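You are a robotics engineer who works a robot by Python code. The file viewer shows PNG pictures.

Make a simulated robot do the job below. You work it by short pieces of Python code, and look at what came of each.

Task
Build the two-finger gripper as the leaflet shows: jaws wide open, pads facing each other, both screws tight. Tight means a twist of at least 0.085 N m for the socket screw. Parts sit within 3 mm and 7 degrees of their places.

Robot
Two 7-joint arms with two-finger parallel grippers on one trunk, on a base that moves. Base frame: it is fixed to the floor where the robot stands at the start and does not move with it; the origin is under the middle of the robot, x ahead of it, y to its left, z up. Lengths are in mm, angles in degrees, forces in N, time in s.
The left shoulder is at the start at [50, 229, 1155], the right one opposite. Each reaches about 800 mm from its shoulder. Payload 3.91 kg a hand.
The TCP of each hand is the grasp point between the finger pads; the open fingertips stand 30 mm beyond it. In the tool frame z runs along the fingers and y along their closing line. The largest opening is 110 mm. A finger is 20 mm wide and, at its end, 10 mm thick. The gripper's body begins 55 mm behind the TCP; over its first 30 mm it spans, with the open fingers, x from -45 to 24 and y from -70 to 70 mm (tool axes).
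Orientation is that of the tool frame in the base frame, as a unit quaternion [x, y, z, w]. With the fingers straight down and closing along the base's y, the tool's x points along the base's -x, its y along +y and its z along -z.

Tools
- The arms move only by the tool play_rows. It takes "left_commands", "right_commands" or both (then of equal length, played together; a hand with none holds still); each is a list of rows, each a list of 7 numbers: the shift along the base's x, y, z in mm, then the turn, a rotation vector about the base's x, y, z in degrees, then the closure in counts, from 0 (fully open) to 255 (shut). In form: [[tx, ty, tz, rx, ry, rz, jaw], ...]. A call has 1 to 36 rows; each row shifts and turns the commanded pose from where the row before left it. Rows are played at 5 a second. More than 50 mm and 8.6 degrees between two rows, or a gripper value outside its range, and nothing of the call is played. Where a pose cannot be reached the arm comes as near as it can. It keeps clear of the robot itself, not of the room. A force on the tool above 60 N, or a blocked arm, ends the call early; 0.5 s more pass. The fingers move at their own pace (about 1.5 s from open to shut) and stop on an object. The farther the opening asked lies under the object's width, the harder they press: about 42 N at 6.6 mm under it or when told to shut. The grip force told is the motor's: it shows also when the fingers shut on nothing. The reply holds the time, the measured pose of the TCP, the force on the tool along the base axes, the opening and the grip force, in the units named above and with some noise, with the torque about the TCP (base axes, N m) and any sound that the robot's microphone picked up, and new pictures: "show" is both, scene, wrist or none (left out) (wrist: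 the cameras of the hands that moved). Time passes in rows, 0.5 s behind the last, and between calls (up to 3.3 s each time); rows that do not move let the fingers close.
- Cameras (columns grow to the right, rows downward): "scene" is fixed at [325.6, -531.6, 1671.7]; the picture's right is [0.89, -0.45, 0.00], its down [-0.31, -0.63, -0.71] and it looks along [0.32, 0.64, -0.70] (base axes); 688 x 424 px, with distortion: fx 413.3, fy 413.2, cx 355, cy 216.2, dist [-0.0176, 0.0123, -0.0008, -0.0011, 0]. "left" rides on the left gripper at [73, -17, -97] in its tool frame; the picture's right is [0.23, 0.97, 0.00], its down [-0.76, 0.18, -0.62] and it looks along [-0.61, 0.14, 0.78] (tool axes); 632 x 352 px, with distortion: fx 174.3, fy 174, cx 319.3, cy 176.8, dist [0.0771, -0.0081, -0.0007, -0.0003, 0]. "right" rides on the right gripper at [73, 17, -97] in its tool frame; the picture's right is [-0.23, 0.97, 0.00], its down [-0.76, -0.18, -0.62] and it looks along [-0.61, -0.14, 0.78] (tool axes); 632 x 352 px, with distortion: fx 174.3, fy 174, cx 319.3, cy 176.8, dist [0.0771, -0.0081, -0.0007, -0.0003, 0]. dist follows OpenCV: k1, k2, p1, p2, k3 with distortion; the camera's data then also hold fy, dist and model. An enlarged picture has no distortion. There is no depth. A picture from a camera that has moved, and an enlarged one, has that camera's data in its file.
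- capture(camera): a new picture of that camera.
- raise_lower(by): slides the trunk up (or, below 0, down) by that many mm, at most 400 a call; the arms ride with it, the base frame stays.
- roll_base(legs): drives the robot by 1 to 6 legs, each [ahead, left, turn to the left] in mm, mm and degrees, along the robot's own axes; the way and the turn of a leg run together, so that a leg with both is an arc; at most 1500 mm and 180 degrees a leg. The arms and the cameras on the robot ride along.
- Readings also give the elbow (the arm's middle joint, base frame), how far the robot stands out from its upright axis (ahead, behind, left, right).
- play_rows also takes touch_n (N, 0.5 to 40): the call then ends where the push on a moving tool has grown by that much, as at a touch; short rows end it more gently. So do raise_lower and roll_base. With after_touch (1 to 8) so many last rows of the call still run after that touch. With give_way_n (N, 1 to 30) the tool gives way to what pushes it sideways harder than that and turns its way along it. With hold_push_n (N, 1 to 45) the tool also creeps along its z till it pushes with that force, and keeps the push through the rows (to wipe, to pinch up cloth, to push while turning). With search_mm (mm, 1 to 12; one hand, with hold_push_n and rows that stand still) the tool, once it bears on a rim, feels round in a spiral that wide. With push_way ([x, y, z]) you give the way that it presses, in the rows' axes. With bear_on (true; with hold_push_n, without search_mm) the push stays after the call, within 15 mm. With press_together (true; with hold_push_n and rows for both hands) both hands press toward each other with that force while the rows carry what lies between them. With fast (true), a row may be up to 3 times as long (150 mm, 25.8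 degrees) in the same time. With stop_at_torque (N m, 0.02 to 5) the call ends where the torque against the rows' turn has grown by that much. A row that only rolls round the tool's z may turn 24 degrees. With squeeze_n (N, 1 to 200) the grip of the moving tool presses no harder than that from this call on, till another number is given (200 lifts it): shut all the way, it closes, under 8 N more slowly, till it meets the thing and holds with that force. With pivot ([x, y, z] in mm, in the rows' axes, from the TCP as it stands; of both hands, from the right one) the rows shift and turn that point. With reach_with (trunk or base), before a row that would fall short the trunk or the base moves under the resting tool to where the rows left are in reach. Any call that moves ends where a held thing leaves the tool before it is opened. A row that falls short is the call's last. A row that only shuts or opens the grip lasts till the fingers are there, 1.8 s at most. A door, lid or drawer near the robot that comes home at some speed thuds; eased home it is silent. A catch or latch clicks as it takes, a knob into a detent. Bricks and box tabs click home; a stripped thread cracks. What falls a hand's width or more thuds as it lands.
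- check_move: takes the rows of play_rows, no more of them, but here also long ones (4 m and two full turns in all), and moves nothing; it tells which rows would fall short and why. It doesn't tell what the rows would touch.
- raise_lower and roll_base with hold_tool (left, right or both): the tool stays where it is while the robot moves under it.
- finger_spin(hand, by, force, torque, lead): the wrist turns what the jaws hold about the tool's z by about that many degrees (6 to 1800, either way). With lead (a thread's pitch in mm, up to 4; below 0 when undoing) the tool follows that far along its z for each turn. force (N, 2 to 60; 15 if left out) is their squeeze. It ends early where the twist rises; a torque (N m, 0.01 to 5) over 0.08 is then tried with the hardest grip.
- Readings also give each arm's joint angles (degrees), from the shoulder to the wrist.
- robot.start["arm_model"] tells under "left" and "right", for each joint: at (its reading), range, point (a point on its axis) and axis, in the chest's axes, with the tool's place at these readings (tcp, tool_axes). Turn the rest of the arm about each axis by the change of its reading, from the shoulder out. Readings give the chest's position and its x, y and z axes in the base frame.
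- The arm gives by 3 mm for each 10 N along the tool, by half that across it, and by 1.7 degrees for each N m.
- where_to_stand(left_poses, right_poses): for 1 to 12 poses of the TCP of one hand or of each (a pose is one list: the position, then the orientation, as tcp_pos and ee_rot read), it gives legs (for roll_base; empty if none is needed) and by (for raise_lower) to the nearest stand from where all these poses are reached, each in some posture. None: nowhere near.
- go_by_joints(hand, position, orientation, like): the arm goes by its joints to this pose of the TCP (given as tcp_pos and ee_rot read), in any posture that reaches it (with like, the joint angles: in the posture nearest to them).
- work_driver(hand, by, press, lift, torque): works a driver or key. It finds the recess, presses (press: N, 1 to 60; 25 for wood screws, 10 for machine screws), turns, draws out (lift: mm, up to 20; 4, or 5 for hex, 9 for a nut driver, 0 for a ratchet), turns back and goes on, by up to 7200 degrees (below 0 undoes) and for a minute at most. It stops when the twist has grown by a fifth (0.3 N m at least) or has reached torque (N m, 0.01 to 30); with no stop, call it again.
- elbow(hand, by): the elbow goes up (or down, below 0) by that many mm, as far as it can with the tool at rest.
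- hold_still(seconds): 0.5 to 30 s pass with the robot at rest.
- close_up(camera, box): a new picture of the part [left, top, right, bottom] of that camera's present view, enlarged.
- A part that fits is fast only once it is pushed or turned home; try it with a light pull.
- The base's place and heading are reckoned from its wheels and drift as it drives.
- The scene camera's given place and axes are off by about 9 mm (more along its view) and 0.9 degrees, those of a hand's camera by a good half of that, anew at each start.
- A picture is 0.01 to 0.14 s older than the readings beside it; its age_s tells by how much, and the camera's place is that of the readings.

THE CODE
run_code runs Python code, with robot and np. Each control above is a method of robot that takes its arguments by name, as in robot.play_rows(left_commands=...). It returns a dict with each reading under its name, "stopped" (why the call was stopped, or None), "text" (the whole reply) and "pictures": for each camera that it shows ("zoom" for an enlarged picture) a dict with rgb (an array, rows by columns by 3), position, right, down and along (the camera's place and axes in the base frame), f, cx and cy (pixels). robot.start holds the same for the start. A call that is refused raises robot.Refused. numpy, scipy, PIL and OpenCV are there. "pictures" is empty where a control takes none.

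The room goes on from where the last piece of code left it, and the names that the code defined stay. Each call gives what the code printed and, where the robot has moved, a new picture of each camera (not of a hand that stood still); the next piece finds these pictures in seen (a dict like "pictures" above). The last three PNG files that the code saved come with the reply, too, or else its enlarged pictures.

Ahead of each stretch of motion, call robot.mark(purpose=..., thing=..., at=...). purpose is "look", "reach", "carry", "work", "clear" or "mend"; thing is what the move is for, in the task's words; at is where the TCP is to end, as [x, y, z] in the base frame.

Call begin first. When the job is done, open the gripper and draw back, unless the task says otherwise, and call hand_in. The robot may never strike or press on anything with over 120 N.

Request:
begin()

```text
The code runs in /workdir/runs/start0.
time_s: 0.0
left_tcp_pos: [303.6, 178.9, 1124.3]
left_ee_rot: [-0.001, 1.0, -0.001, 0.0]
left_force: [-0.7, 0.2, -0.6]
left_moment: [-0.01, -0.01, 0.0]
left_gripper_width: 110.1
left_gripper_force: 0.0
left_joint angles: [103.5, 50.7, -68.9, 127.9, -62.7, 108.5, -96.6]
left_elbow: [254.1, 456.0, 1210.9]
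right_tcp_pos: [404.4, -97.7, 1144.9]
right_ee_rot: [0.001, 1.0, -0.001, 0.0]
right_force: [0.3, 1.1, -0.5]
right_moment: [0.0, -0.04, -0.01]
right_gripper_width: 109.7
right_gripper_force: 0.0
right_joint angles: [102.7, 29.3, -72.4, 101.0, -73.5, 110.7, -103.4]
right_elbow: [320.8, -360.3, 1223.1]
trunk travel left (down, up): [-375.0, 128.0]
robot x, y, heading: [-2.4, -0.7, -0.1]
stands out: [450.0, 295.0, 524.0, 429.0]
chest position: [0.6, 0.4, 1155.6]
chest axes: [[1.0, 0.0, 0.0], [0.0, 1.0, 0.0], [0.0, 0.0, 1.0]]
at 0 s; pictures: scene, right, left
```

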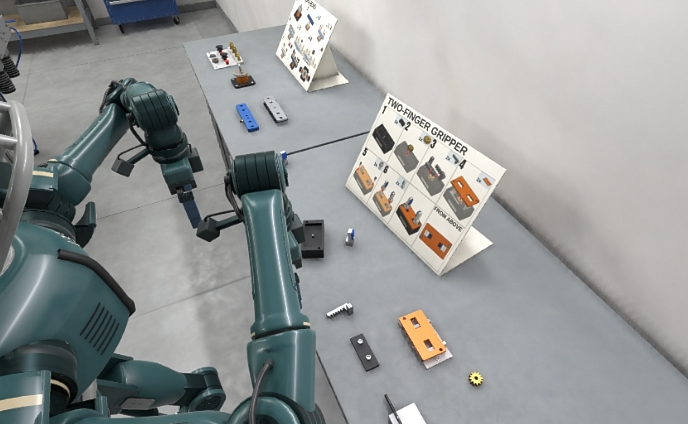

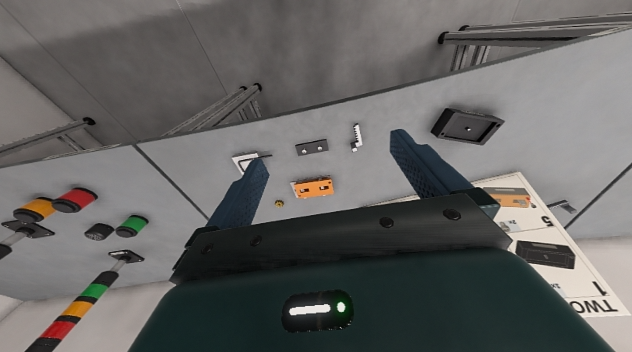

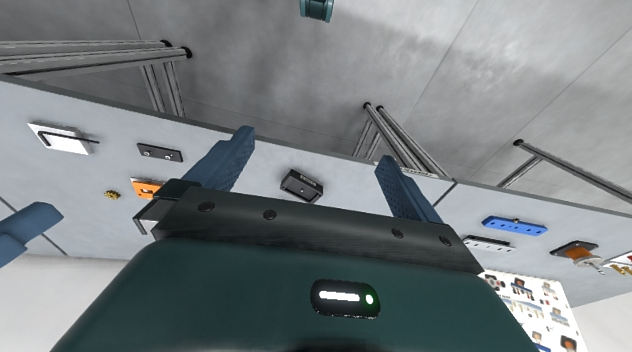

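```python
from PIL import Image
import json
def save(p,name):
    Image.fromarray(p['rgb']).save(name)
print(robot.start.keys())
print(robot.start['arm_model'])
for k,v in robot.start['pictures'].items():
    print(k,{a:b for a,b in v.items() if a!='rgb'})
r=robot.close_up(camera='scene',box=[335,85,515,280]); save(r['pictures']['zoom'],'leaf.png')
print(r['text'])
print({a:b for a,b in r['pictures']['zoom'].items() if a!='rgb'}, r['pictures']['zoom']['rgb'].shape)
r=robot.close_up(camera='scene',box=[310,290,500,424]); save(r['pictures']['zoom'],'parts.png')
r=robot.close_up(camera='scene',box=[280,200,380,270]); save(r['pictures']['zoom'],'base.png')
```

```text
dict_keys(['stopped', 'text', 'time_s', 'left_tcp_pos', 'left_ee_rot', 'left_force', 'left_moment', 'left_gripper_width', 'left_gripper_force', 'left_joint angles', 'left_elbow', 'right_tcp_pos', 'right_ee_rot', 'right_force', 'right_moment', 'right_gripper_width', 'right_gripper_force', 'right_joint angles', 'right_elbow', 'trunk travel left (down, up)', 'robot x, y, heading', 'stands out', 'chest position', 'chest axes', 'pictures', 'arm_model'])
{'left': {'at': [103.45, 50.73, -68.92, 127.9, -62.73, 108.49, -96.58], 'range': [[-66.0, 170.0], [-23.0, 147.0], [-147.0, 147.0], [2.0, 144.0], [-164.0, 164.0], [-115.0, 115.0], [-172.0, 172.0]], 'point': [[50.0, 164.6, 0.0], [50.0, 229.0, 0.0], [107.3, 301.0, 13.7], [253.2, 457.2, 56.0], [281.1, 371.7, 95.2], [303.6, 179.6, 160.1], [303.6, 179.6, 105.1]], 'axis': [[0.0, -1.0, 0.0], [-0.2327, 0.0, 0.9726], [-0.6157, -0.7741, -0.1473], [0.4878, -0.2276, -0.8427], [-0.1101, 0.9416, -0.3181], [0.9932, 0.1161, -0.0001], [-0.0001, 0.001, 1.0]], 'slides': [False, False, False, False, False, False, False], 'tcp': [303.6, 179.4, -29.9], 'tool_axes': [[-1.0, -0.0016, -0.0001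], [-0.0016, 1.0, -0.001], [0.0001, -0.001, -1.0]]}, 'right': {'at': [102.72, 29.26, -72.36, 101.03, -73.55, 110.72, -103.4], 'range': [[-66.0, 170.0], [-23.0, 147.0], [-147.0, 147.0], [2.0, 144.0], [-164.0, 164.0], [-115.0, 115.0], [-172.0, 172.0]], 'point': [[50.0, -164.6, 0.0], [50.0, -229.0, 0.0], [129.1, -274.5, 17.9], [321.6, -363.9, 67.5], [360.6, -283.0, 106.8], [405.1, -97.4, 179.0], [405.0, -97.4, 124.0]], 'axis': [[0.0, -1.0, 0.0], [0.2201, 0.0, -0.9755], [0.851, -0.4888, 0.192], [-0.3542, -0.2643, 0.897], [0.2177, 0.9096, 0.354], [-0.9726, 0.2326, 0.0002], [-0.0002, 0.0003, -1.0]], 'slides': [False, False, False, False, False, False, False], 'tcp': [405.0, -97.4, -11.0], 'tool_axes': [[-1.0, 0.0009, 0.0002], [0.0009, 1.0, 0.0003], [-0.0002, 0.0003, -1.0]]}}
scene {'position': array([ 325.6, -531.6, 1671.7]), 'right': array([ 0.8946, -0.4468,  0.    ]), 'down': array([-0.3132, -0.627 , -0.7133]), 'along': array([ 0.3187,  0.6381, -0.7009]), 'f': 413.3, 'cx': 355.0, 'cy': 216.2, 'fy': 413.2, 'dist': array([-0.0176,  0.0123, -0.0008, -0.0011,  0.    ]), 'model': 'radial', 'age_s': 0.025}
right {'position': array([ 331.9,  -80.5, 1242.2]), 'right': array([ 0.228 ,  0.9736, -0.0014]), 'down': array([ 0.7603, -0.1772,  0.6249]), 'along': array([ 0.6082, -0.1436, -0.7807]), 'f': 174.3, 'cx': 319.3, 'cy': 176.8, 'fy': 174.0, 'dist': array([ 0.0771, -0.0081, -0.0007, -0.0003,  0.    ]), 'model': 'radial', 'age_s': 0.031}
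left {'position': array([ 230.9,  163.5, 1222.7]), 'right': array([-2.287e-01,  9.735e-01,  6.000e-04]), 'down': array([0.7613, 0.1784, 0.6234]), 'along': array([ 0.6067,  0.1431, -0.782 ]), 'f': 174.3, 'cx': 319.3, 'cy': 176.8, 'fy': 174.0, 'dist': array([ 0.0771, -0.0081, -0.0007, -0.0003,  0.    ]), 'model': 'radial', 'age_s': 0.019}
2.15 times; it has an f, cx and cy of its own
{'position': array([ 325.6, -531.6, 1671.7]), 'right': array([ 0.8946, -0.4468,  0.    ]), 'down': array([-0.3132, -0.627 , -0.7133]), 'along': array([ 0.3187,  0.6381, -0.7009]), 'f': 887.2, 'cx': 192.8, 'cy': 282.7, 'age_s': 0.025} (420, 688, 3)
at 0 s; pictures: leaf.png, parts.png, base.png
```

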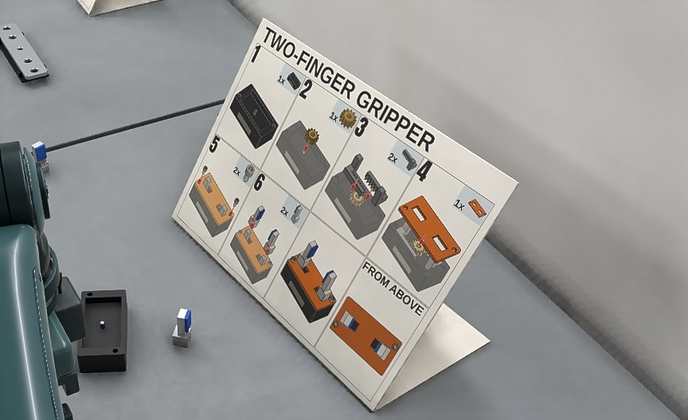

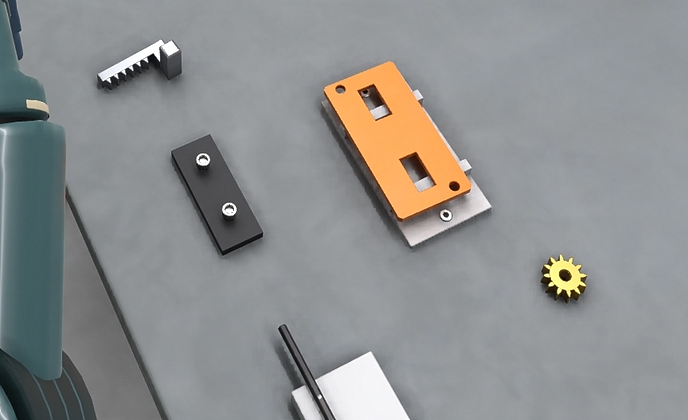

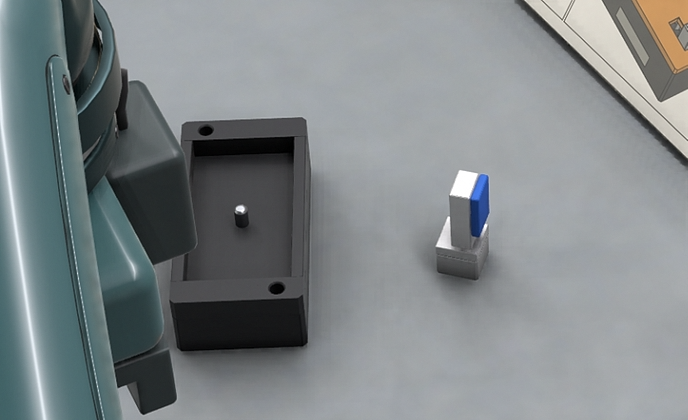

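```python
r=robot.close_up(camera='scene',box=[365,100,455,180]); save(r['pictures']['zoom'],'l1.png')
r=robot.close_up(camera='scene',box=[410,135,505,225]); save(r['pictures']['zoom'],'l2.png')
r=robot.close_up(camera='scene',box=[345,145,425,225]); save(r['pictures']['zoom'],'l3.png')
```

```text
at 0 s; pictures: l1.png, l2.png, l3.png
```

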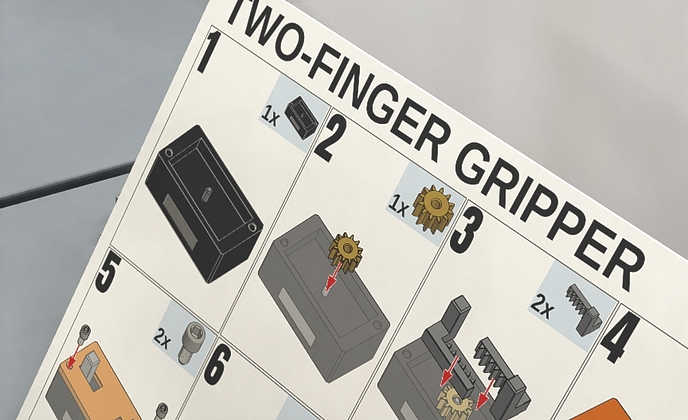

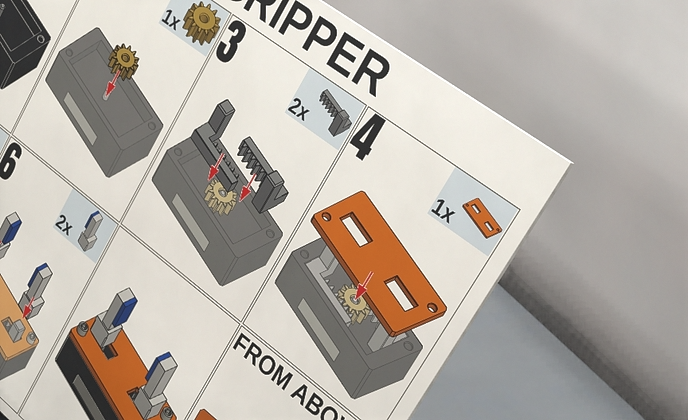

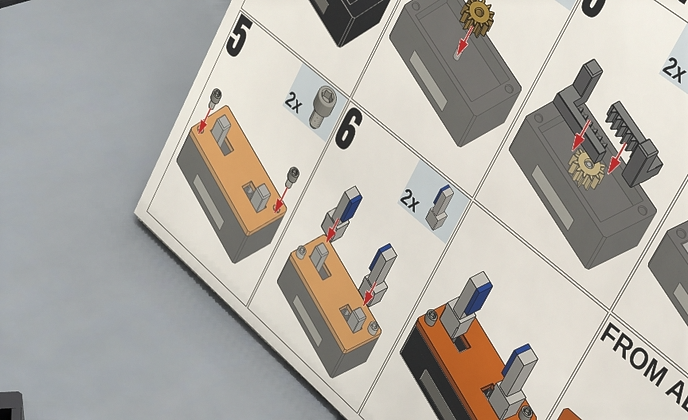

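```python
r=robot.close_up(camera='scene',box=[390,190,470,275]); save(r['pictures']['zoom'],'l4.png')
r=robot.close_up(camera='scene',box=[260,130,320,180]); save(r['pictures']['zoom'],'l5.png')
r=robot.close_up(camera='scene',box=[360,374,450,424]); save(r['pictures']['zoom'],'l6.png')
```

```text
at 0 s; pictures: l4.png, l5.png, l6.png
```

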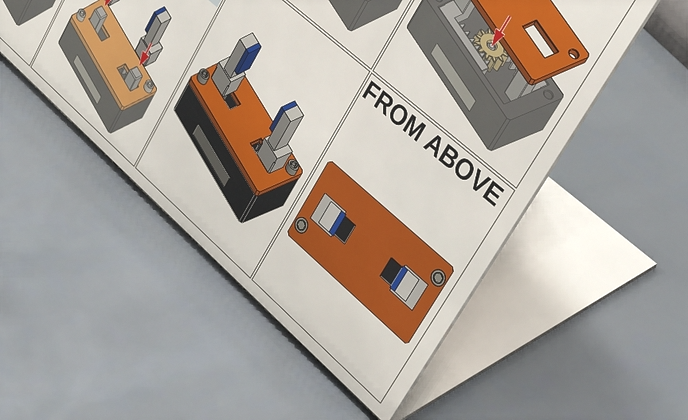

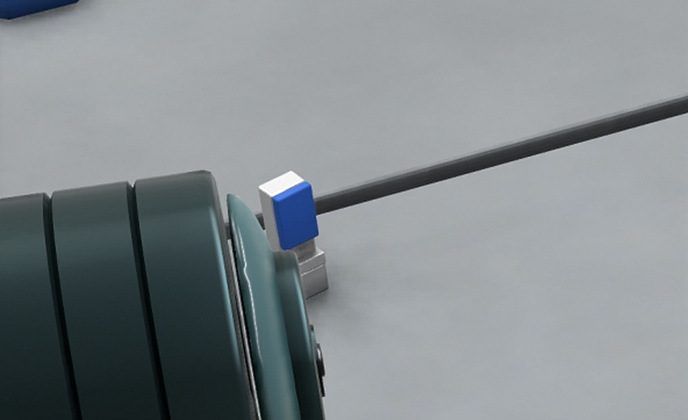

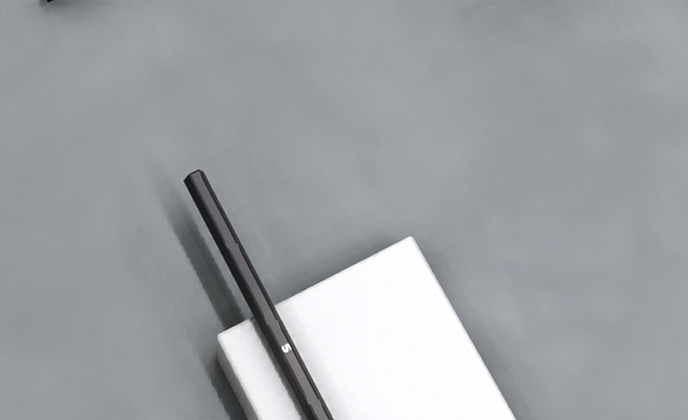

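```python
r=robot.close_up(camera='right',box=[220,110,380,215]); save(r['pictures']['zoom'],'r1.png'); z_r1=r['pictures']['zoom']
print(z_r1['rgb'].shape)
r=robot.close_up(camera='right',box=[410,90,590,230]); save(r['pictures']['zoom'],'r2.png'); z_r2=r['pictures']['zoom']
r=robot.close_up(camera='left',box=[15,110,200,240]); save(r['pictures']['zoom'],'r3.png'); z_l1=r['pictures']['zoom']
```

```text
(351, 632, 3)
at 0 s; pictures: r1.png, r2.png, r3.png
```

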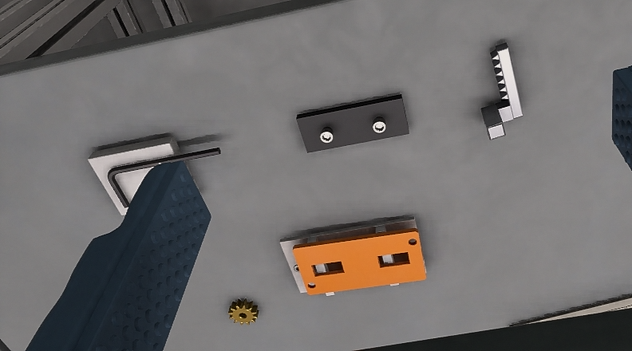

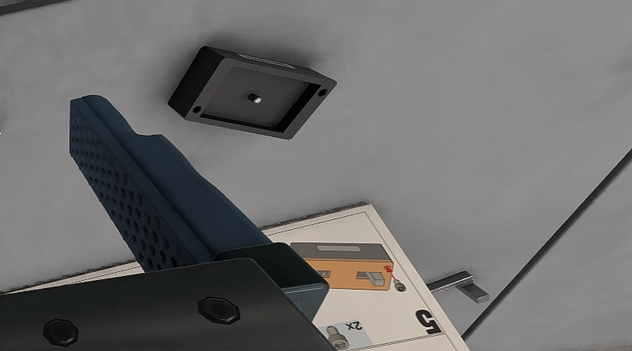

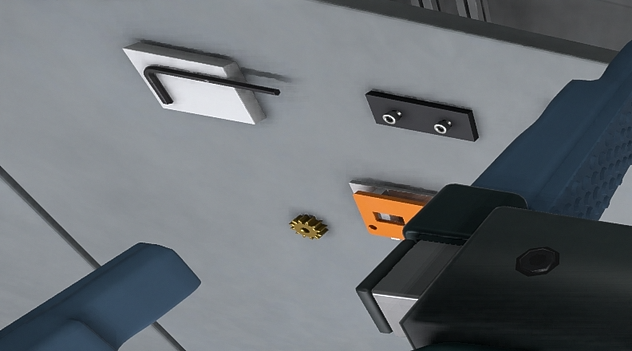

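```python
import cv2
from scipy.spatial.transform import Rotation as Rot
np.set_printoptions(precision=2,suppress=True,linewidth=150)
def ray(p,u,v):
    if 'dist' in p and p.get('dist') is not None:
        K=np.array([[p['f'],0,p['cx']],[0,p.get('fy',p['f']),p['cy']],[0,0,1.]])
        x,y=cv2.undistortPoints(np.array([[[u,v]]],float),K,np.array(p['dist'],float))[0,0]
    else:
        x,y=(u-p['cx'])/p['f'],(v-p['cy'])/p['f']
    d=np.array(p['right'])*x+np.array(p['down'])*y+np.array(p['along'])
    return np.array(p['position'],float),d/np.linalg.norm(d)
def onz(p,u,v,z):
    o,d=ray(p,u,v); return o+d*(z-o[2])/d[2]
def tri(*obs):
    A=np.zeros((3,3));b=np.zeros(3);rs=[]
    for p,u,v in obs:
        o,d=ray(p,u,v);M=np.eye(3)-np.outer(d,d);A+=M;b+=M@o;rs.append((o,M))
    X=np.linalg.solve(A,b)
    return X,[round(float(np.linalg.norm(M@(X-o))),1) for o,M in rs]
def proj(p,X):
    X=np.atleast_2d(np.array(X,float))-np.array(p['position'])
    c=np.stack([X@np.array(p['right']),X@np.array(p['down']),X@np.array(p['along'])],1)
    if 'dist' in p and p.get('dist') is not None:
        K=np.array([[p['f'],0,p['cx']],[0,p.get('fy',p['f']),p['cy']],[0,0,1.]])
        return cv2.projectPoints(c,np.zeros(3),np.zeros(3),K,np.array(p['dist'],float))[0][:,0]
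    return np.stack([c[:,0]/c[:,2]*p['f']+p['cx'],c[:,1]/c[:,2]*p['f']+p['cy']],1)
def zoom(cam,box,name=None):
    p=robot.close_up(camera=cam,box=[int(round(b)) for b in box])['pictures']['zoom']
    if name: save(p,name)
    return p
zs_parts=zoom('scene',[310,290,500,424]); zs_base=zoom('scene',[280,200,380,270])
print('gear',tri((zs_parts,565,276),(z_r1,243,314),(z_l1,307,230)))
print('screw1',tri((zs_parts,203,160),(z_r1,379,126),(z_l1,441,128)))
print('screw2',tri((zs_parts,229,209),(z_r1,326,136),(z_l1,390,118)))
print('cover hole',tri((zs_parts,454,186),(z_r1,311,286),(z_l1,373,227)))
print('cover hole2',tri((zs_parts,340,90),(z_r1,412,242)))
print('rack post',tri((zs_parts,170,47),(z_r1,496,131)))
print('keytip',tri((zs_parts,282,327),(z_r1,220,151),(z_l1,279,92)))
print('pin',tri((zs_base,241,209),(z_r2,257,100)))
print('h1',tri((zs_base,206,130),(z_r2,323,93)))
print('h2',tri((zs_base,277,288),(z_r2,197,109)))
zl2=zoom('left',[260,150,350,215],'a.png')
zr3=zoom('right',[530,180,600,230],'b.png')
zr4=zoom('right',[425,100,515,150],'c.png')
```

```text
gear (array([ 716.64, -310.18,  847.39]), [6.0, 4.4, 1.8])
screw1 (array([ 540.78, -132.65,  852.26]), [6.1, 4.8, 1.5])
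screw2 (array([ 539.9 , -173.34,  852.41]), [5.8, 4.7, 1.2])
cover hole (array([ 683.39, -229.18,  858.44]), [6.0, 5.1, 0.9])
cover hole2 (array([ 652.56, -130.04,  857.69]), [5.7, 5.7])
rack post (array([555.06, -49.05, 867.77]), [4.9, 4.9])
keytip (array([ 534.28, -257.74,  850.65]), [6.6, 5.3, 1.4])
pin (array([558.38, 182.12, 879.37]), [4.3, 4.3])
h1 (array([560.1 , 227.71, 886.48]), [4.3, 4.3])
h2 (array([556.03, 135.12, 877.23]), [4.9, 4.9])
at 0 s; pictures: a.png, b.png, c.png
```

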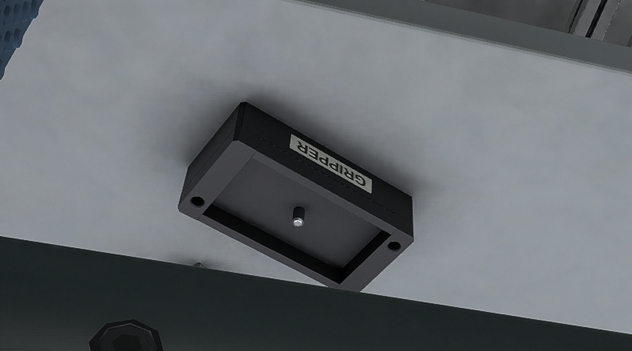

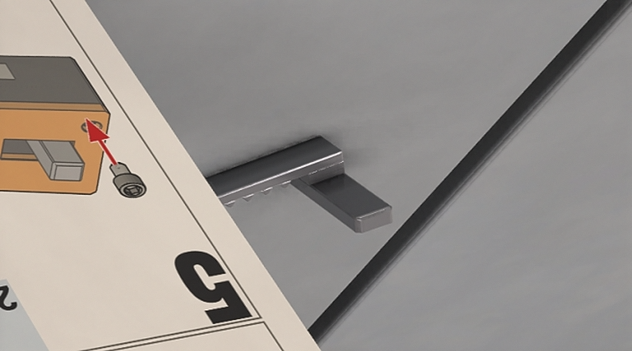

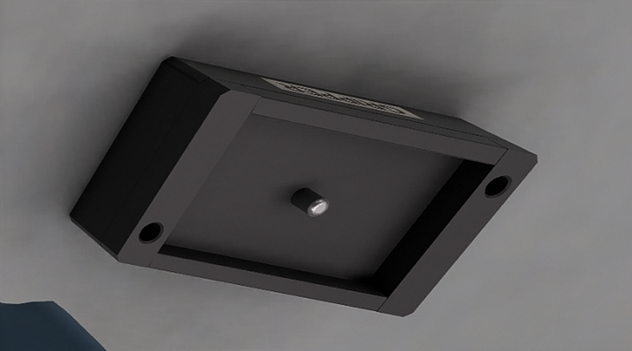

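```python
S0=robot.start['pictures']['scene'];R0=robot.start['pictures']['right'];L0=robot.start['pictures']['left']
print('pin LR',tri((zl2,298,222),(zr4,318,208)))
print('pin LRS',tri((zl2,298,222),(zr4,318,208),(zs_base,241,209)))
print('h1',tri((zl2,394,246),(zr4,497,186)))
print('h2',tri((zl2,198,201),(zr4,151,232)))
print('gear LR',tri((z_r1,243,314),(z_l1,307,230)))
print('s1 LR',tri((z_r1,379,126),(z_l1,441,128)))
print('s2 LR',tri((z_r1,326,136),(z_l1,390,118)))
print('key LR',tri((z_r1,220,151),(z_l1,279,92)))
for n,(u,v) in dict(rack2a=(322,137),rack2b=(210,180),rack2post=(372,218)).items():
    print(n,onz(zr3,u,v,840),onz(zr3,u,v,868))
for n,(u,v) in dict(leafBL=(346,186),leafBR=(440,275),leafback=(494,243),fingerA=(349,246),fingerB=(286,165),edge1=(316,350),edge2=(345,423),edge3=(183,43),joint=(368,133)).items():
    print(n,onz(S0,u,v,840))
print('leafTL',onz(S0,388,93,1000),onz(S0,388,93,1020))
print('leafTR',onz(S0,506,168,1000),onz(S0,506,168,1020))
print(proj(S0,[[700,350,850],[720,380,850]]))
a=zoom('scene',[280,110,400,200],'a.png')
b=zoom('scene',[325,215,375,255],'b.png')
c=zoom('scene',[315,290,365,330],'c.png')
```

```text
pin LR (array([566.51, 193.32, 870.02]), [1.4, 1.4])
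pin LRS (array([563.58, 191.26, 869.74]), [1.8, 4.3, 5.7])
h1 (array([570.65, 244.85, 871.25]), [1.3, 1.3])
h2 (array([561.8 , 142.07, 872.17]), [1.5, 1.5])
gear LR (array([ 715.69, -306.26,  851.65]), [1.3, 1.3])
s1 LR (array([ 541.57, -130.26,  855.94]), [1.7, 1.7])
s2 LR (array([ 541.05, -171.19,  855.35]), [1.7, 1.7])
key LR (array([ 535.75, -254.97,  853.87]), [2.0, 2.0])
rack2a [895.99 533.65 840.  ] [856.72 490.9  868.  ]
rack2b [915.9  500.33 840.  ] [875.25 459.9  868.  ]
rack2post [961.26 584.24 840.  ] [917.44 537.96 868.  ]
leafBL [738.54 357.63 840.  ]
leafBR [800.61 -58.45 840.  ]
leafback [993.44 -34.69 840.  ]
fingerA [638.58 130.96 840.  ]
fingerB [608.26 541.58 840.  ]
edge1 [ 443.83 -106.34  840.  ]
edge2 [ 435.25 -269.83  840.  ]
edge3 [ 485.64 1723.7   840.  ]
joint [937.51 588.28 840.  ]
leafTL [ 991.5   555.04 1000.  ] [ 971.67  522.68 1020.  ]
leafTR [1068.8    64.02 1000.  ] [1046.67   46.28 1020.  ]
[[335.62 188.63]
 [337.45 181.11]]
at 0 s; pictures: a.png, b.png, c.png
```

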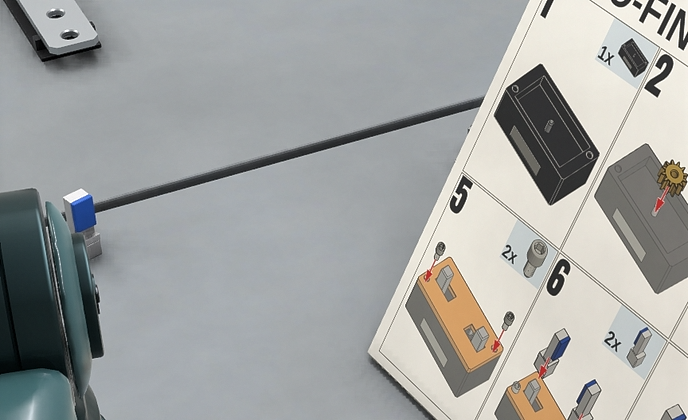

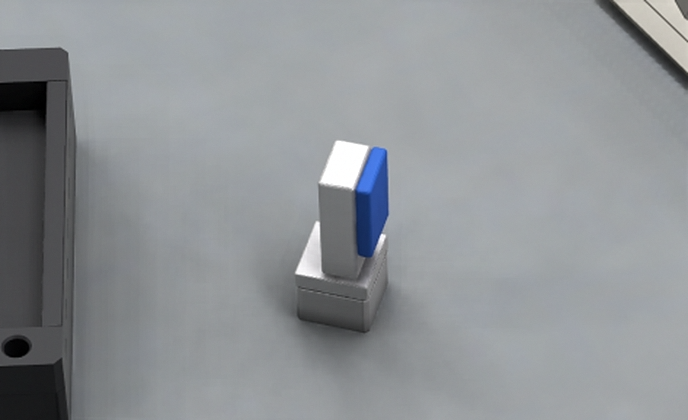

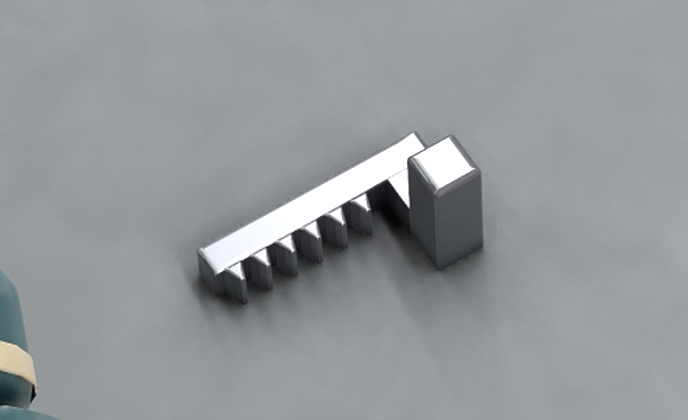

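```python
for n,(p,u,v) in dict(r1=(R0,245,88),r2=(R0,258,87),r3=(R0,443,37),r4=(R0,465,28),r5=(R0,88,122),l1=(L0,367,105),l2=(L0,380,108),l3=(L0,165,45),l4=(L0,188,53),l5=(L0,518,143),wheel=(L0,317,22),swheel=(S0,222,400)).items():
    print(n,onz(p,u,v,0))
def Rdown(yaw):
    # fingers down; yaw 0 => closing along base y, tool x = -base x
    return Rot.from_euler('z',yaw,degrees=True)*Rot.from_quat([0,1,0,0])
def pose(p,yaw): return list(map(float,p))+list(map(float,Rdown(yaw).as_quat()))
rp=[pose([716,-306,875],0),pose([566,193,900],60),pose([566,193,960],60),pose([555,-49,890],0),pose([668,-180,885],90),pose([541,-171,885],0)]
lp=[pose([566,193,900],-30),pose([638,131,900],0),pose([608,541,900],0)]
print(robot.where_to_stand(right_poses=rp,left_poses=lp))
print(robot.where_to_stand(right_poses=rp,left_poses=lp+[pose([900,530,890],0)]))
print(robot.where_to_stand(left_poses=[pose([900,530,890],0)]))
print(robot.where_to_stand(left_poses=[pose([900,530,890],0),pose([566,193,900],-30)]))
for i in range(4):
    r=robot.capture(camera='right'); print({k:v for k,v in r.items() if k not in('pictures',)}, r['pictures']['right']['position'])
a=zoom('scene',[0,200,360,424],'a.png')
b=zoom('left',[220,0,500,170],'b.png')
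```

```text
r1 [ 489.39 -603.1     0.  ]
r2 [ 500.92 -520.73    0.  ]
r3 [519.68 550.75   0.  ]
r4 [511.52 648.61   0.  ]
r5 [  483.04 -1724.36     0.  ]
l1 [510.81 556.6    0.  ]
l2 [510.19 649.04   0.  ]
l3 [ 492.4  -618.16    0.  ]
l4 [ 497.18 -513.2     0.  ]
l5 [ 543.05 1725.53    0.  ]
wheel [199.28 145.12   0.  ]
swheel [145.13 291.54   0.  ]
{'stopped': None, 'text': 'legs: [[225.0, 75.0, 0.0]]\nby: 100.0', 'legs': [[225.0, 75.0, 0.0]], 'by': 100.0, 'pictures': {}}
{'stopped': None, 'text': 'legs: None\nby: None', 'legs': None, 'by': None, 'pictures': {}}
{'stopped': None, 'text': 'legs: [[225.0, 300.0, 0.0], [0.0, 0.0, -60.0]]\nby: 0.0', 'legs': [[225.0, 300.0, 0.0], [0.0, 0.0, -60.0]], 'by': 0.0, 'pictures': {}}
{'stopped': None, 'text': 'legs: [[225.0, 300.0, 0.0], [0.0, 0.0, -30.0]]\nby: 0.0', 'legs': [[225.0, 300.0, 0.0], [0.0, 0.0, -30.0]], 'by': 0.0, 'pictures': {}}
{'stopped': None, 'text': 'taken', 'taken': ''} [ 331.9  -80.5 1242.2]
{'stopped': None, 'text': 'taken', 'taken': ''} [ 331.9  -80.5 1242.2]
{'stopped': None, 'text': 'taken', 'taken': ''} [ 331.9  -80.5 1242.2]
{'stopped': None, 'text': 'taken', 'taken': ''} [ 331.9  -80.5 1242.2]
at 0 s; pictures: scene, a.png, b.png
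```

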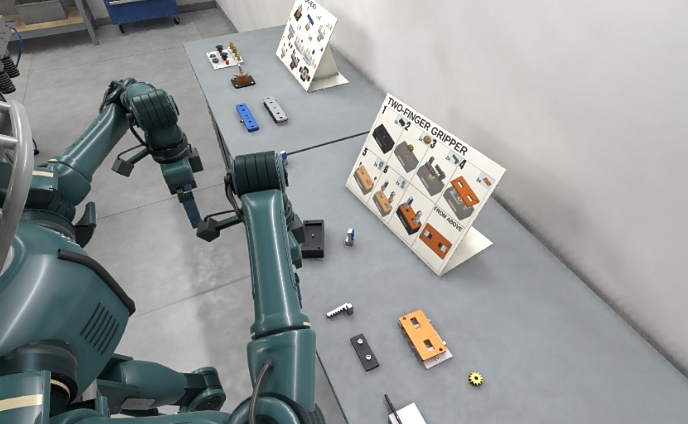

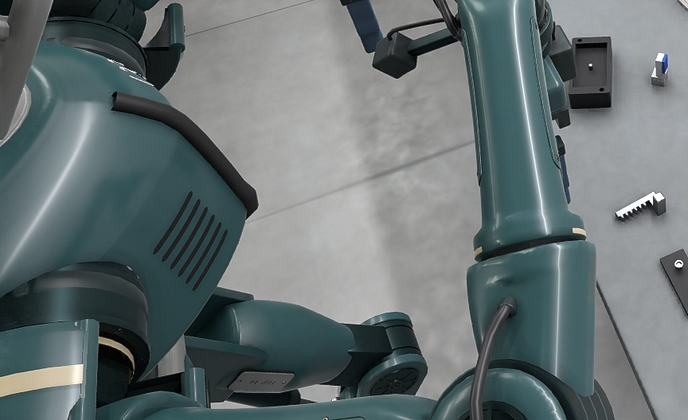

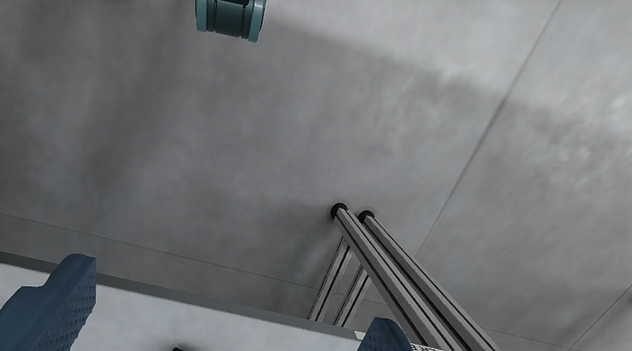

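```python
from scipy.optimize import least_squares
AM=robot.start['arm_model']
def fk(h,q,full=False):
    m=AM[h];R=np.eye(3);t=np.zeros(3);pts=[]
    for i in range(7):
        a=np.array(m['axis'][i]);a=a/np.linalg.norm(a);p=np.array(m['point'][i])
        pts.append(R@p+t)
        Ri=Rot.from_rotvec(a*np.radians(q[i]-m['at'][i])).as_matrix()
        t=t+R@(p-Ri@p);R=R@Ri
    P=R@np.array(m['tcp'])+t;T=R@np.array(m['tool_axes']).T
    return (P,T,pts) if full else (P,T)
def ik(h,P,Rm,stand=(0,0,0,1155.6),q0=None):
    Rb=Rot.from_euler('z',stand[2],degrees=True)
    Pc=Rb.inv().apply(np.array(P,float)-[stand[0],stand[1],stand[3]]);Rc=(Rb.inv()*Rm).as_matrix()
    q0=np.array(AM[h]['at'] if q0 is None else q0,float);rg=np.array(AM[h]['range'])
    def f(q):
        p,T=fk(h,q);return np.r_[p-Pc,Rot.from_matrix(T@Rc.T).as_rotvec()*300,(q-q0)*0.01]
    s=least_squares(f,np.clip(q0,rg[:,0]+3.1,rg[:,1]-3.1),bounds=(rg[:,0]+3,rg[:,1]-3))
    el=Rb.apply(fk(h,s.x,True)[2][3])+[stand[0],stand[1],stand[3]]
    return s.x,np.linalg.norm(s.fun[:6]),el
def test(stand,items):
    print('stand',stand)
    for n,h,P,y in items:
        q,e,el=ik(h,P,Rdown(y),stand);print('  %-10s %s err %.1f'%(n,h,e),q.round(0),el.round(0))
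items=[('gear','right',[716,-306,874],0),('gearput','right',[566,193,892],-25),('gearput65','right',[566,193,892],65),('rack1','right',[555,-49,890],90),('rack1_0','right',[555,-49,890],0),('rack1put','right',[553,165,905],-25),('rack1put','right',[553,165,905],-115),
('cover','right',[668,-180,888],88),('cover-','right',[668,-180,888],-92),('coverput','right',[566,193,902],65),('coverput-','right',[566,193,902],-115),('screw','right',[541,-171,880],0),('screwput','right',[570,245,910],0),('key','right',[535,-280,885],90),
('rack2put','left',[580,222,905],-25),('fingA','left',[638,131,905],0),('fingB','left',[608,541,905],0),('hold','left',[566,193,880],65)]
test((200,75,0,1155),items)
test((200,75,0,1100),items)
test((200,75,0,1230),items)
for st in [(225,300,0,1155),(225,300,0,1080),(250,300,0,1100),(225,250,-15,1120),(225,200,-30,1120)]:
    test(st,[('rack2','left',[905,525,890],30),('rack2up','left',[890,525,940],30)])
```

```text
stand (200, 75, 0, 1155)
  gear       right err 0.0 [  78.   56.  -88.   78.  -95.   80. -158.] [ 435. -400. 1116.]
  gearput    right err 0.0 [  79.   -5.  -92.   86. -101.   88.  -64.] [ 552. -107. 1097.]
  gearput65  right err 0.0 [  82.   -5.  -95.   86.  -97.   85. -154.] [ 554. -106. 1111.]
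  rack1      right err 34.3 [ 123.   17. -144.  127.  -93.   39. -169.] [ 512. -231. 1304.]
  rack1_0    right err 0.0 [  77.   41.  -90.  122. -104.   88.  -99.] [ 490. -342. 1097.]
  rack1put   right err 0.0 [  80.    0.  -91.   94. -100.   90.  -61.] [ 555. -136. 1100.]
  rack1put   right err 0.0 [  73.    0.  -84.   94. -107.   97.   27.] [ 547. -134. 1066.]
  cover      right err 122.3 [ 115.   35. -144.  120. -111.   49. -169.] [ 494. -322. 1249.]
  cover-     right err 0.0 [  76.   52.  -85.   99. -100.   85.  -41.] [ 451. -386. 1106.]
  coverput   right err 0.0 [  83.   -5.  -94.   86.  -97.   86. -153.] [ 555. -106. 1116.]
  coverput-  right err 0.0 [  75.   -5.  -86.   86. -106.   94.   25.] [ 546. -107. 1075.]
  screw      right err 0.0 [  76.   65.  -92.  128. -104.   82. -116.] [ 392. -428. 1118.]
  screwput   right err 0.0 [ 83. -15. -93.  73. -96.  87. -92.] [ 542.  -54. 1118.]
  key        right err 137.6 [ 111.   55. -144.  139. -123.   68. -169.] [ 431. -401. 1208.]
  rack2put   left err 0.0 [  81.   44.  -91.  119.  -99.   86. -130.] [ 483.  506. 1117.]
  fingA      left err 0.0 [  82.   24.  -92.   98.  -97.   86. -106.] [ 538.  414. 1116.]
  fingB      left err 0.0 [  80.   81.  -90.   97.  -93.   81. -163.] [ 319.  607. 1143.]
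  hold       left err 0.0 [  73.   39.  -88.  119. -106.   89.  -36.] [ 492.  484. 1082.]
stand (200, 75, 0, 1100)
  gear       right err 0.0 [  83.   57.  -86.   80.  -93.   87. -157.] [ 432. -405. 1079.]
  gearput    right err 0.0 [ 86.  -5. -89.  87. -94.  91. -63.] [ 556. -107. 1077.]
  gearput65  right err 0.0 [  87.   -5.  -90.   87.  -93.   90. -153.] [ 557. -108. 1083.]
  rack1      right err 51.3 [ 121.   27. -129.  131.  -90.   57. -169.] [ 500. -281. 1234.]
  rack1_0    right err 0.0 [ 82.  41. -85. 124. -95.  93. -98.] [ 494. -343. 1067.]
  rack1put   right err 0.0 [ 86.   0. -88.  95. -93.  93. -60.] [ 560. -135. 1082.]
  rack1put   right err 0.0 [ 84.   0. -85.  95. -96.  95.  30.] [ 559. -135. 1069.]
  cover      right err 135.9 [ 123.   35. -144.  124. -105.   51. -169.] [ 478. -321. 1229.]
  cover-     right err 0.0 [ 82.  53. -83. 101. -95.  91. -40.] [ 452. -389. 1073.]
  coverput   right err 0.0 [  88.   -5.  -89.   87.  -92.   91. -153.] [ 557. -108. 1088.]
  coverput-  right err 0.0 [ 85.  -5. -86.  87. -96.  94.  27.] [ 556. -107. 1073.]
  screw      right err 0.0 [  81.   67.  -87.  130.  -96.   89. -116.] [ 390. -431. 1080.]
  screwput   right err 0.0 [ 89. -15. -89.  74. -91.  91. -91.] [ 544.  -54. 1095.]
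  key        right err 150.4 [ 121.   52. -144.  141. -112.   69. -169.] [ 431. -390. 1190.]
  rack2put   left err 0.0 [  86.   44.  -86.  120.  -92.   92. -130.] [ 485.  507. 1083.]
  fingA      left err 0.0 [  88.   25.  -88.   99.  -92.   91. -105.] [ 540.  415. 1089.]
  fingB      left err 0.0 [  85.   82.  -86.   98.  -91.   90. -163.] [ 315.  608. 1096.]
  hold       left err 0.0 [ 81.  40. -86. 121. -97.  92. -34.] [ 499.  486. 1062.]
stand (200, 75, 0, 1230)
  gear       right err 0.0 [  71.   52.  -91.   72.  -96.   71. -159.] [ 444. -387. 1162.]
  gearput    right err 0.0 [  71.   -6.  -97.   80. -108.   82.  -67.] [ 539. -103. 1128.]
  gearput65  right err 0.0 [  75.   -7. -102.   80. -103.   78. -155.] [ 545.  -99. 1149.]
  rack1      right err 18.6 [ 108.   17. -144.  119. -102.   40. -169.] [ 539. -235. 1309.]
  rack1_0    right err 0.0 [  69.   39.  -96.  116. -113.   80. -100.] [ 485. -335. 1139.]
  rack1put   right err 0.0 [  71.   -0.  -96.   90. -109.   85.  -63.] [ 543. -134. 1129.]
  rack1put   right err 0.0 [  61.   -0.  -85.   90. -119.   94.   23.] [ 523. -134. 1083.]
  cover      right err 107.3 [ 103.   34. -144.  112. -119.   45. -169.] [ 509. -320. 1274.]
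  cover-     right err 0.0 [  68.   49.  -87.   94. -106.   78.  -42.] [ 451. -376. 1148.]
  coverput   right err 0.0 [  76.   -6. -101.   81. -102.   79. -155.] [ 546. -101. 1154.]
  coverput-  right err 0.0 [  64.   -5.  -87.   81. -117.   91.   21.] [ 526. -105. 1095.]
  screw      right err 0.0 [  68.   62.  -98.  122. -114.   73. -116.] [ 400. -418. 1167.]
  screwput   right err 0.0 [  75.  -16.  -98.   68. -102.   81.  -94.] [ 531.  -49. 1151.]
  key        right err 120.8 [  96.   56. -144.  129. -136.   60. -169.] [ 434. -404. 1234.]
  rack2put   left err 0.0 [  74.   42.  -98.  114. -108.   78. -131.] [ 482.  498. 1162.]
  fingA      left err 0.0 [  76.   23.  -96.   94. -104.   79. -107.] [ 533.  407. 1155.]
  fingB      left err 0.0 [  73.   77.  -94.   93.  -95.   69. -163.] [ 334.  602. 1203.]
  hold       left err 0.0 [  64.   38.  -91.  113. -116.   83.  -38.] [ 481.  478. 1115.]
stand (225, 300, 0, 1155)
  rack2      left err 19.6 [  83.    3.  -90.    8.  -91.   81. -146.] [ 583.  527. 1118.]
  rack2up    left err 3.5 [  88.    3.  -93.    8.  -88.   87. -146.] [ 585.  527. 1142.]
stand (225, 300, 0, 1080)
  rack2      left err 15.8 [  90.    3.  -90.    8.  -90.   88. -146.] [ 586.  527. 1080.]
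  rack2up    left err 4.8 [  95.    3.  -92.    8.  -87.   94. -146.] [ 585.  527. 1105.]
stand (250, 300, 0, 1100)
  rack2      left err 0.0 [  88.   11.  -92.   24.  -89.   88. -138.] [ 608.  570. 1091.]
  rack2up    left err 0.0 [  93.   18.  -90.   37.  -89.   93. -131.] [ 601.  606. 1116.]
stand (225, 250, -15, 1120)
  rack2      left err 0.0 [  85.   44.  -89.   46.  -91.   86. -133.] [ 613.  592. 1102.]
  rack2up    left err 0.0 [  90.   48.  -88.   54.  -91.   92. -129.] [ 602.  612. 1121.]
stand (225, 200, -30, 1120)
  rack2      left err 0.0 [  82.   76.  -88.   61.  -89.   85. -135.] [ 611.  583. 1108.]
  rack2up    left err 0.0 [  88.   80.  -85.   67.  -91.   92. -132.] [ 598.  597. 1119.]
at 0 s; pictures: none, as the robot has not moved
```

```python
print('leafTL',tri((S0,388,93),(R0,628,316)))
print('leafBL',tri((S0,346,186),(z_r2,369,203)))
print('knee',tri((S0,207,368),(L0,317,18)))
for z in (1050,1100,1150,1200): print('chest',onz(S0,134,312,z))
for x in (800,830,860,880,900,930,960):
    print(x,robot.where_to_stand(left_poses=[pose([x,229,900],0)],right_poses=[pose([x,-229,900],0)])['text'].replace('\n',' '))
print(robot.where_to_stand(left_poses=[pose([905,525,890],30)])['text'])
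print(robot.where_to_stand(left_poses=[pose([905,525,890],30),pose([850,480,950],30),pose([608,541,905],0)],right_poses=[pose([566,193,1000],0)])['text'])
```

```text
leafTL (array([ 878.38,  370.97, 1114.23]), [0.4, 0.4])
leafBL (array([735.  , 353.45, 849.48]), [4.1, 4.1])
knee (array([194.36, 149.63, 515.96]), [10.4, 10.4])
chest [ 157.75   -7.01 1050.  ]
chest [ 171.24  -49.2  1100.  ]
chest [ 184.74  -91.39 1150.  ]
chest [ 198.24 -133.58 1200.  ]
800 legs: [[300.0, 0.0, 0.0]] by: 0.0
830 legs: [[300.0, 0.0, 0.0]] by: 0.0
860 legs: [[300.0, 0.0, 0.0]] by: -100.0
880 legs: [[300.0, 0.0, 0.0]] by: -100.0
900 legs: [[300.0, 0.0, 0.0]] by: -100.0
930 legs: None by: None
960 legs: None by: None
legs: [[225.0, 300.0, 0.0], [0.0, 0.0, -60.0]]
by: 0.0
legs: [[225.0, 300.0, 0.0], [0.0, 0.0, -30.0]]
by: 0.0
at 0 s; pictures: scene
```

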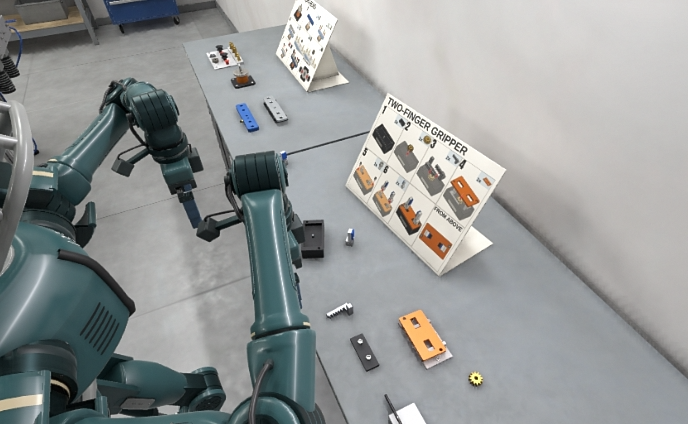

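```python
import pickle
ST={k:v for k,v in robot.start.items() if k!='pictures'}
LOG=[]
def upd(r,show=True):
    for k,v in r.items():
        if k!='pictures': ST[k]=v
    LOG.append({k:v for k,v in r.items() if k!='pictures'})
    if show: print(r['text'])
    return r
def P(h): return np.array(ST[h+'_tcp_pos'],float)
def Q(h): return Rot.from_quat(ST[h+'_ee_rot'])
def yawof(R): 
    y=R.as_matrix()[:,1]; return np.degrees(np.arctan2(-y[0],y[1]))
def jaw(w): return float(np.clip(255*(1-w/110.),0,255))
robot.mark(purpose='reach',thing='second rack',at=[905,525,890])
r=upd(robot.roll_base(legs=[[188,297,-15]]))
```

```text
time_s: 3.3
left_tcp_pos: [564.1, 369.5, 1125.6]
left_ee_rot: [0.129, 0.992, 0.0, 0.0]
left_force: [0.3, -0.5, 0.5]
left_moment: [0.0, 0.0, 0.02]
left_gripper_width: 110.1
left_gripper_force: 0.0
left_joint angles: [103.4, 50.7, -68.9, 127.9, -62.7, 108.5, -96.6]
left_elbow: [585.8, 651.6, 1210.3]
right_tcp_pos: [589.8, 76.8, 1143.3]
right_ee_rot: [0.129, 0.992, 0.0, 0.001]
right_force: [0.0, -0.7, 0.1]
right_moment: [-0.02, -0.01, -0.03]
right_gripper_width: 109.7
right_gripper_force: 0.0
right_joint angles: [102.7, 29.3, -72.4, 101.0, -73.5, 110.7, -103.4]
right_elbow: [442.9, -159.2, 1222.5]
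trunk travel left (down, up): [-375.0, 128.0]
robot x, y, heading: [227.8, 273.6, -15.0]
stands out: [450.0, 295.0, 523.0, 430.0]
chest position: [225.0, 275.0, 1154.9]
chest axes: [[0.9664, -0.2569, 0.0001], [0.2569, 0.9664, 0.0004], [-0.0002, -0.0004, 1.0]]
at 3 s; pictures: scene, right, left
```

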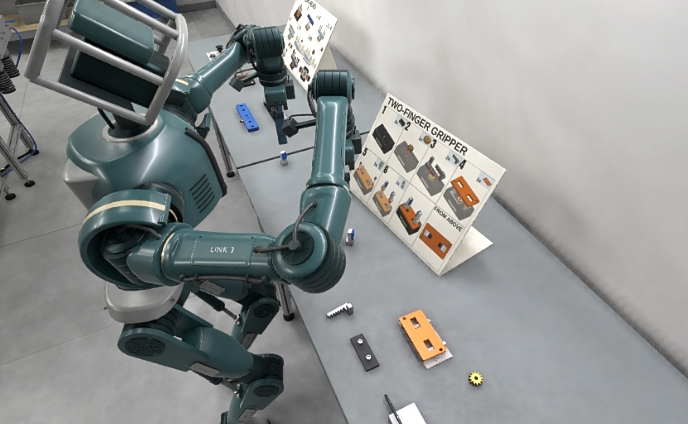

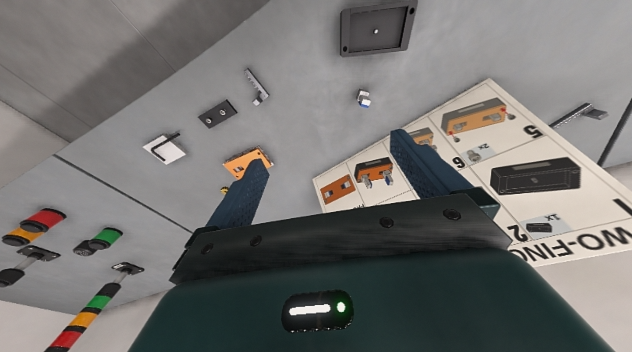

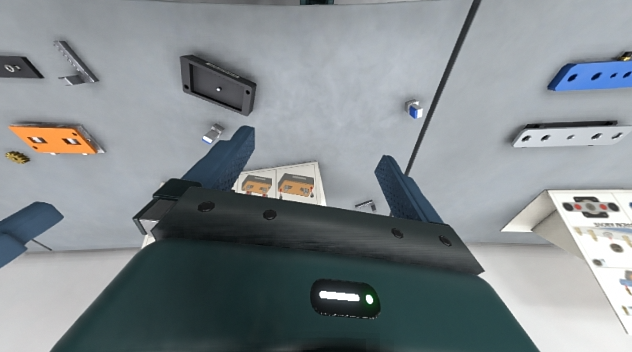

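```python
B_l_rack=zoom('left',[340,190,395,220],'a.png')
B_r_rack=zoom('right',[540,90,620,135],'b.png')
B_r_house=zoom('right',[325,0,430,62],'c.png')
B_L=seen['left'];B_R=seen['right'];B_S=seen['scene']
```

```text
at 3 s; pictures: a.png, b.png, c.png
```

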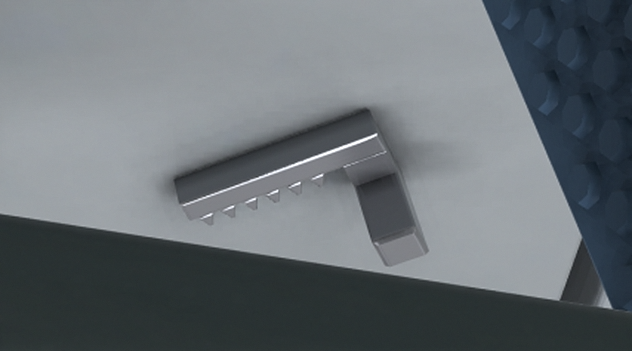

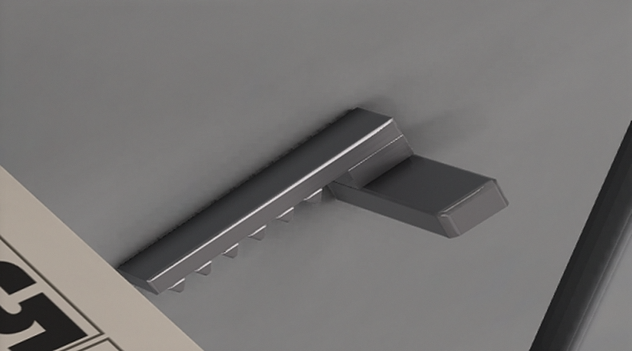

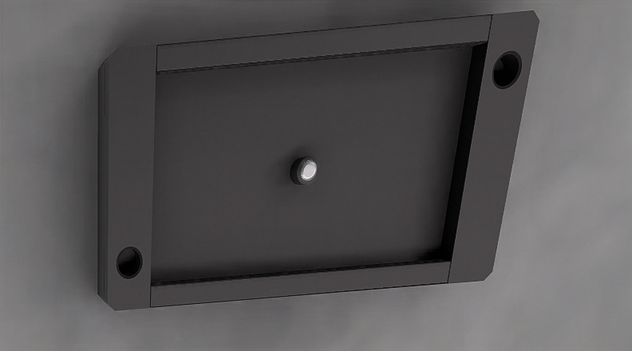

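```python
B_l_fB=zoom('left',[385,93,445,127],'a.png')
B_r_fA=zoom('right',[335,82,395,116],'b.png')
B_r_leaf=zoom('right',[310,150,410,210],'c.png')
B_l_house=zoom('left',[165,50,275,120])
B_l_fA=zoom('left',[185,115,245,150])
B_s_fB=zoom('scene',[260,140,310,175])
```

```text
at 3 s; pictures: a.png, b.png, c.png
```

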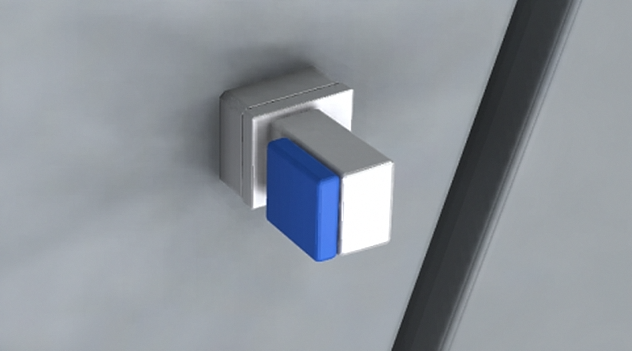

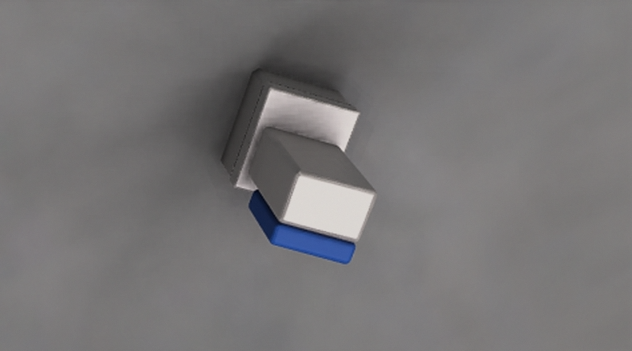

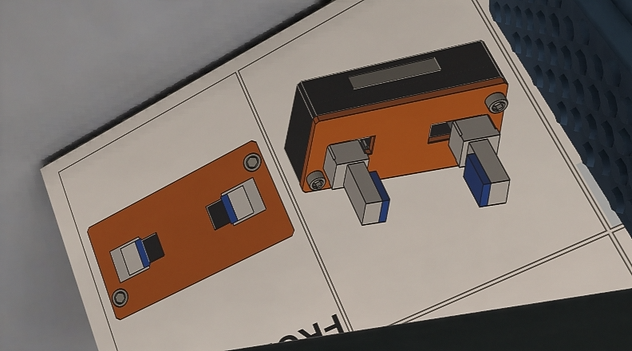

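```python
print('post',tri((B_l_rack,402,249),(B_r_rack,474,208)))
print('bar top back, post end',tri((B_l_rack,377,134),(B_r_rack,391,118)))
print('bar top back, free end',tri((B_l_rack,181,205),(B_r_rack,149,282)))
print('bar bottom back, post end',tri((B_l_rack,368,108),(B_r_rack,357,107)))
print('bar bottom back, free end',tri((B_l_rack,174,179),(B_r_rack,117,270)))
for z in (872,876):
    c=[onz(B_r_house,u,v,z) for u,v in [(157,71),(489,41),(451,260),(151,286),(507,70),(129,262),(306,169),(157,44),(493,14),(447,283),(150,307)]]
    c=np.array(c);print(c)
    print(np.linalg.norm(c[0]-c[1]),np.linalg.norm(c[1]-c[2]),np.linalg.norm(c[4]-c[5]),np.linalg.norm(c[8]-c[9]),np.degrees(np.arctan2(*(c[1]-c[0])[[1,0]])))
save(B_l_house,'a.png');save(B_l_fA,'b.png');save(B_s_fB,'c.png')
```

```text
post (array([914.8 , 533.36, 866.95]), [1.1, 1.1])
bar top back, post end (array([892.38, 527.94, 846.82]), [1.4, 1.4])
bar top back, free end (array([917.92, 478.28, 848.3 ]), [1.7, 1.7])
bar bottom back, post end (array([891.59, 527.43, 838.44]), [1.8, 1.8])
bar bottom back, free end (array([918.1 , 477.9 , 838.87]), [1.9, 1.9])
[[529.75 163.45 872.  ]
 [564.34 240.44 872.  ]
 [606.02 221.52 872.  ]
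 [571.79 144.54 872.  ]
 [572.21 243.4  872.  ]
 [563.65 141.2  872.  ]
 [567.21 191.48 872.  ]
 [524.93 165.41 872.  ]
 [559.66 242.38 872.  ]
 [610.9  219.3  872.  ]
 [576.31 142.37 872.  ]]
84.40609316022838 45.76946175280083 102.56468434862445 56.19870832537114 65.80393486566781
[[529.69 162.91 876.  ]
 [563.91 239.06 876.  ]
 [605.13 220.35 876.  ]
 [571.27 144.2  876.  ]
 [571.69 241.99 876.  ]
 [563.23 140.89 876.  ]
 [566.74 190.64 876.  ]
 [524.93 164.84 876.  ]
 [559.28 240.98 876.  ]
 [609.97 218.15 876.  ]
 [575.75 142.06 876.  ]]
83.49136985315471 45.273450246403605 101.45317327467568 55.589673285269505 65.80393486566778
at 3 s; pictures: a.png, b.png, c.png
```

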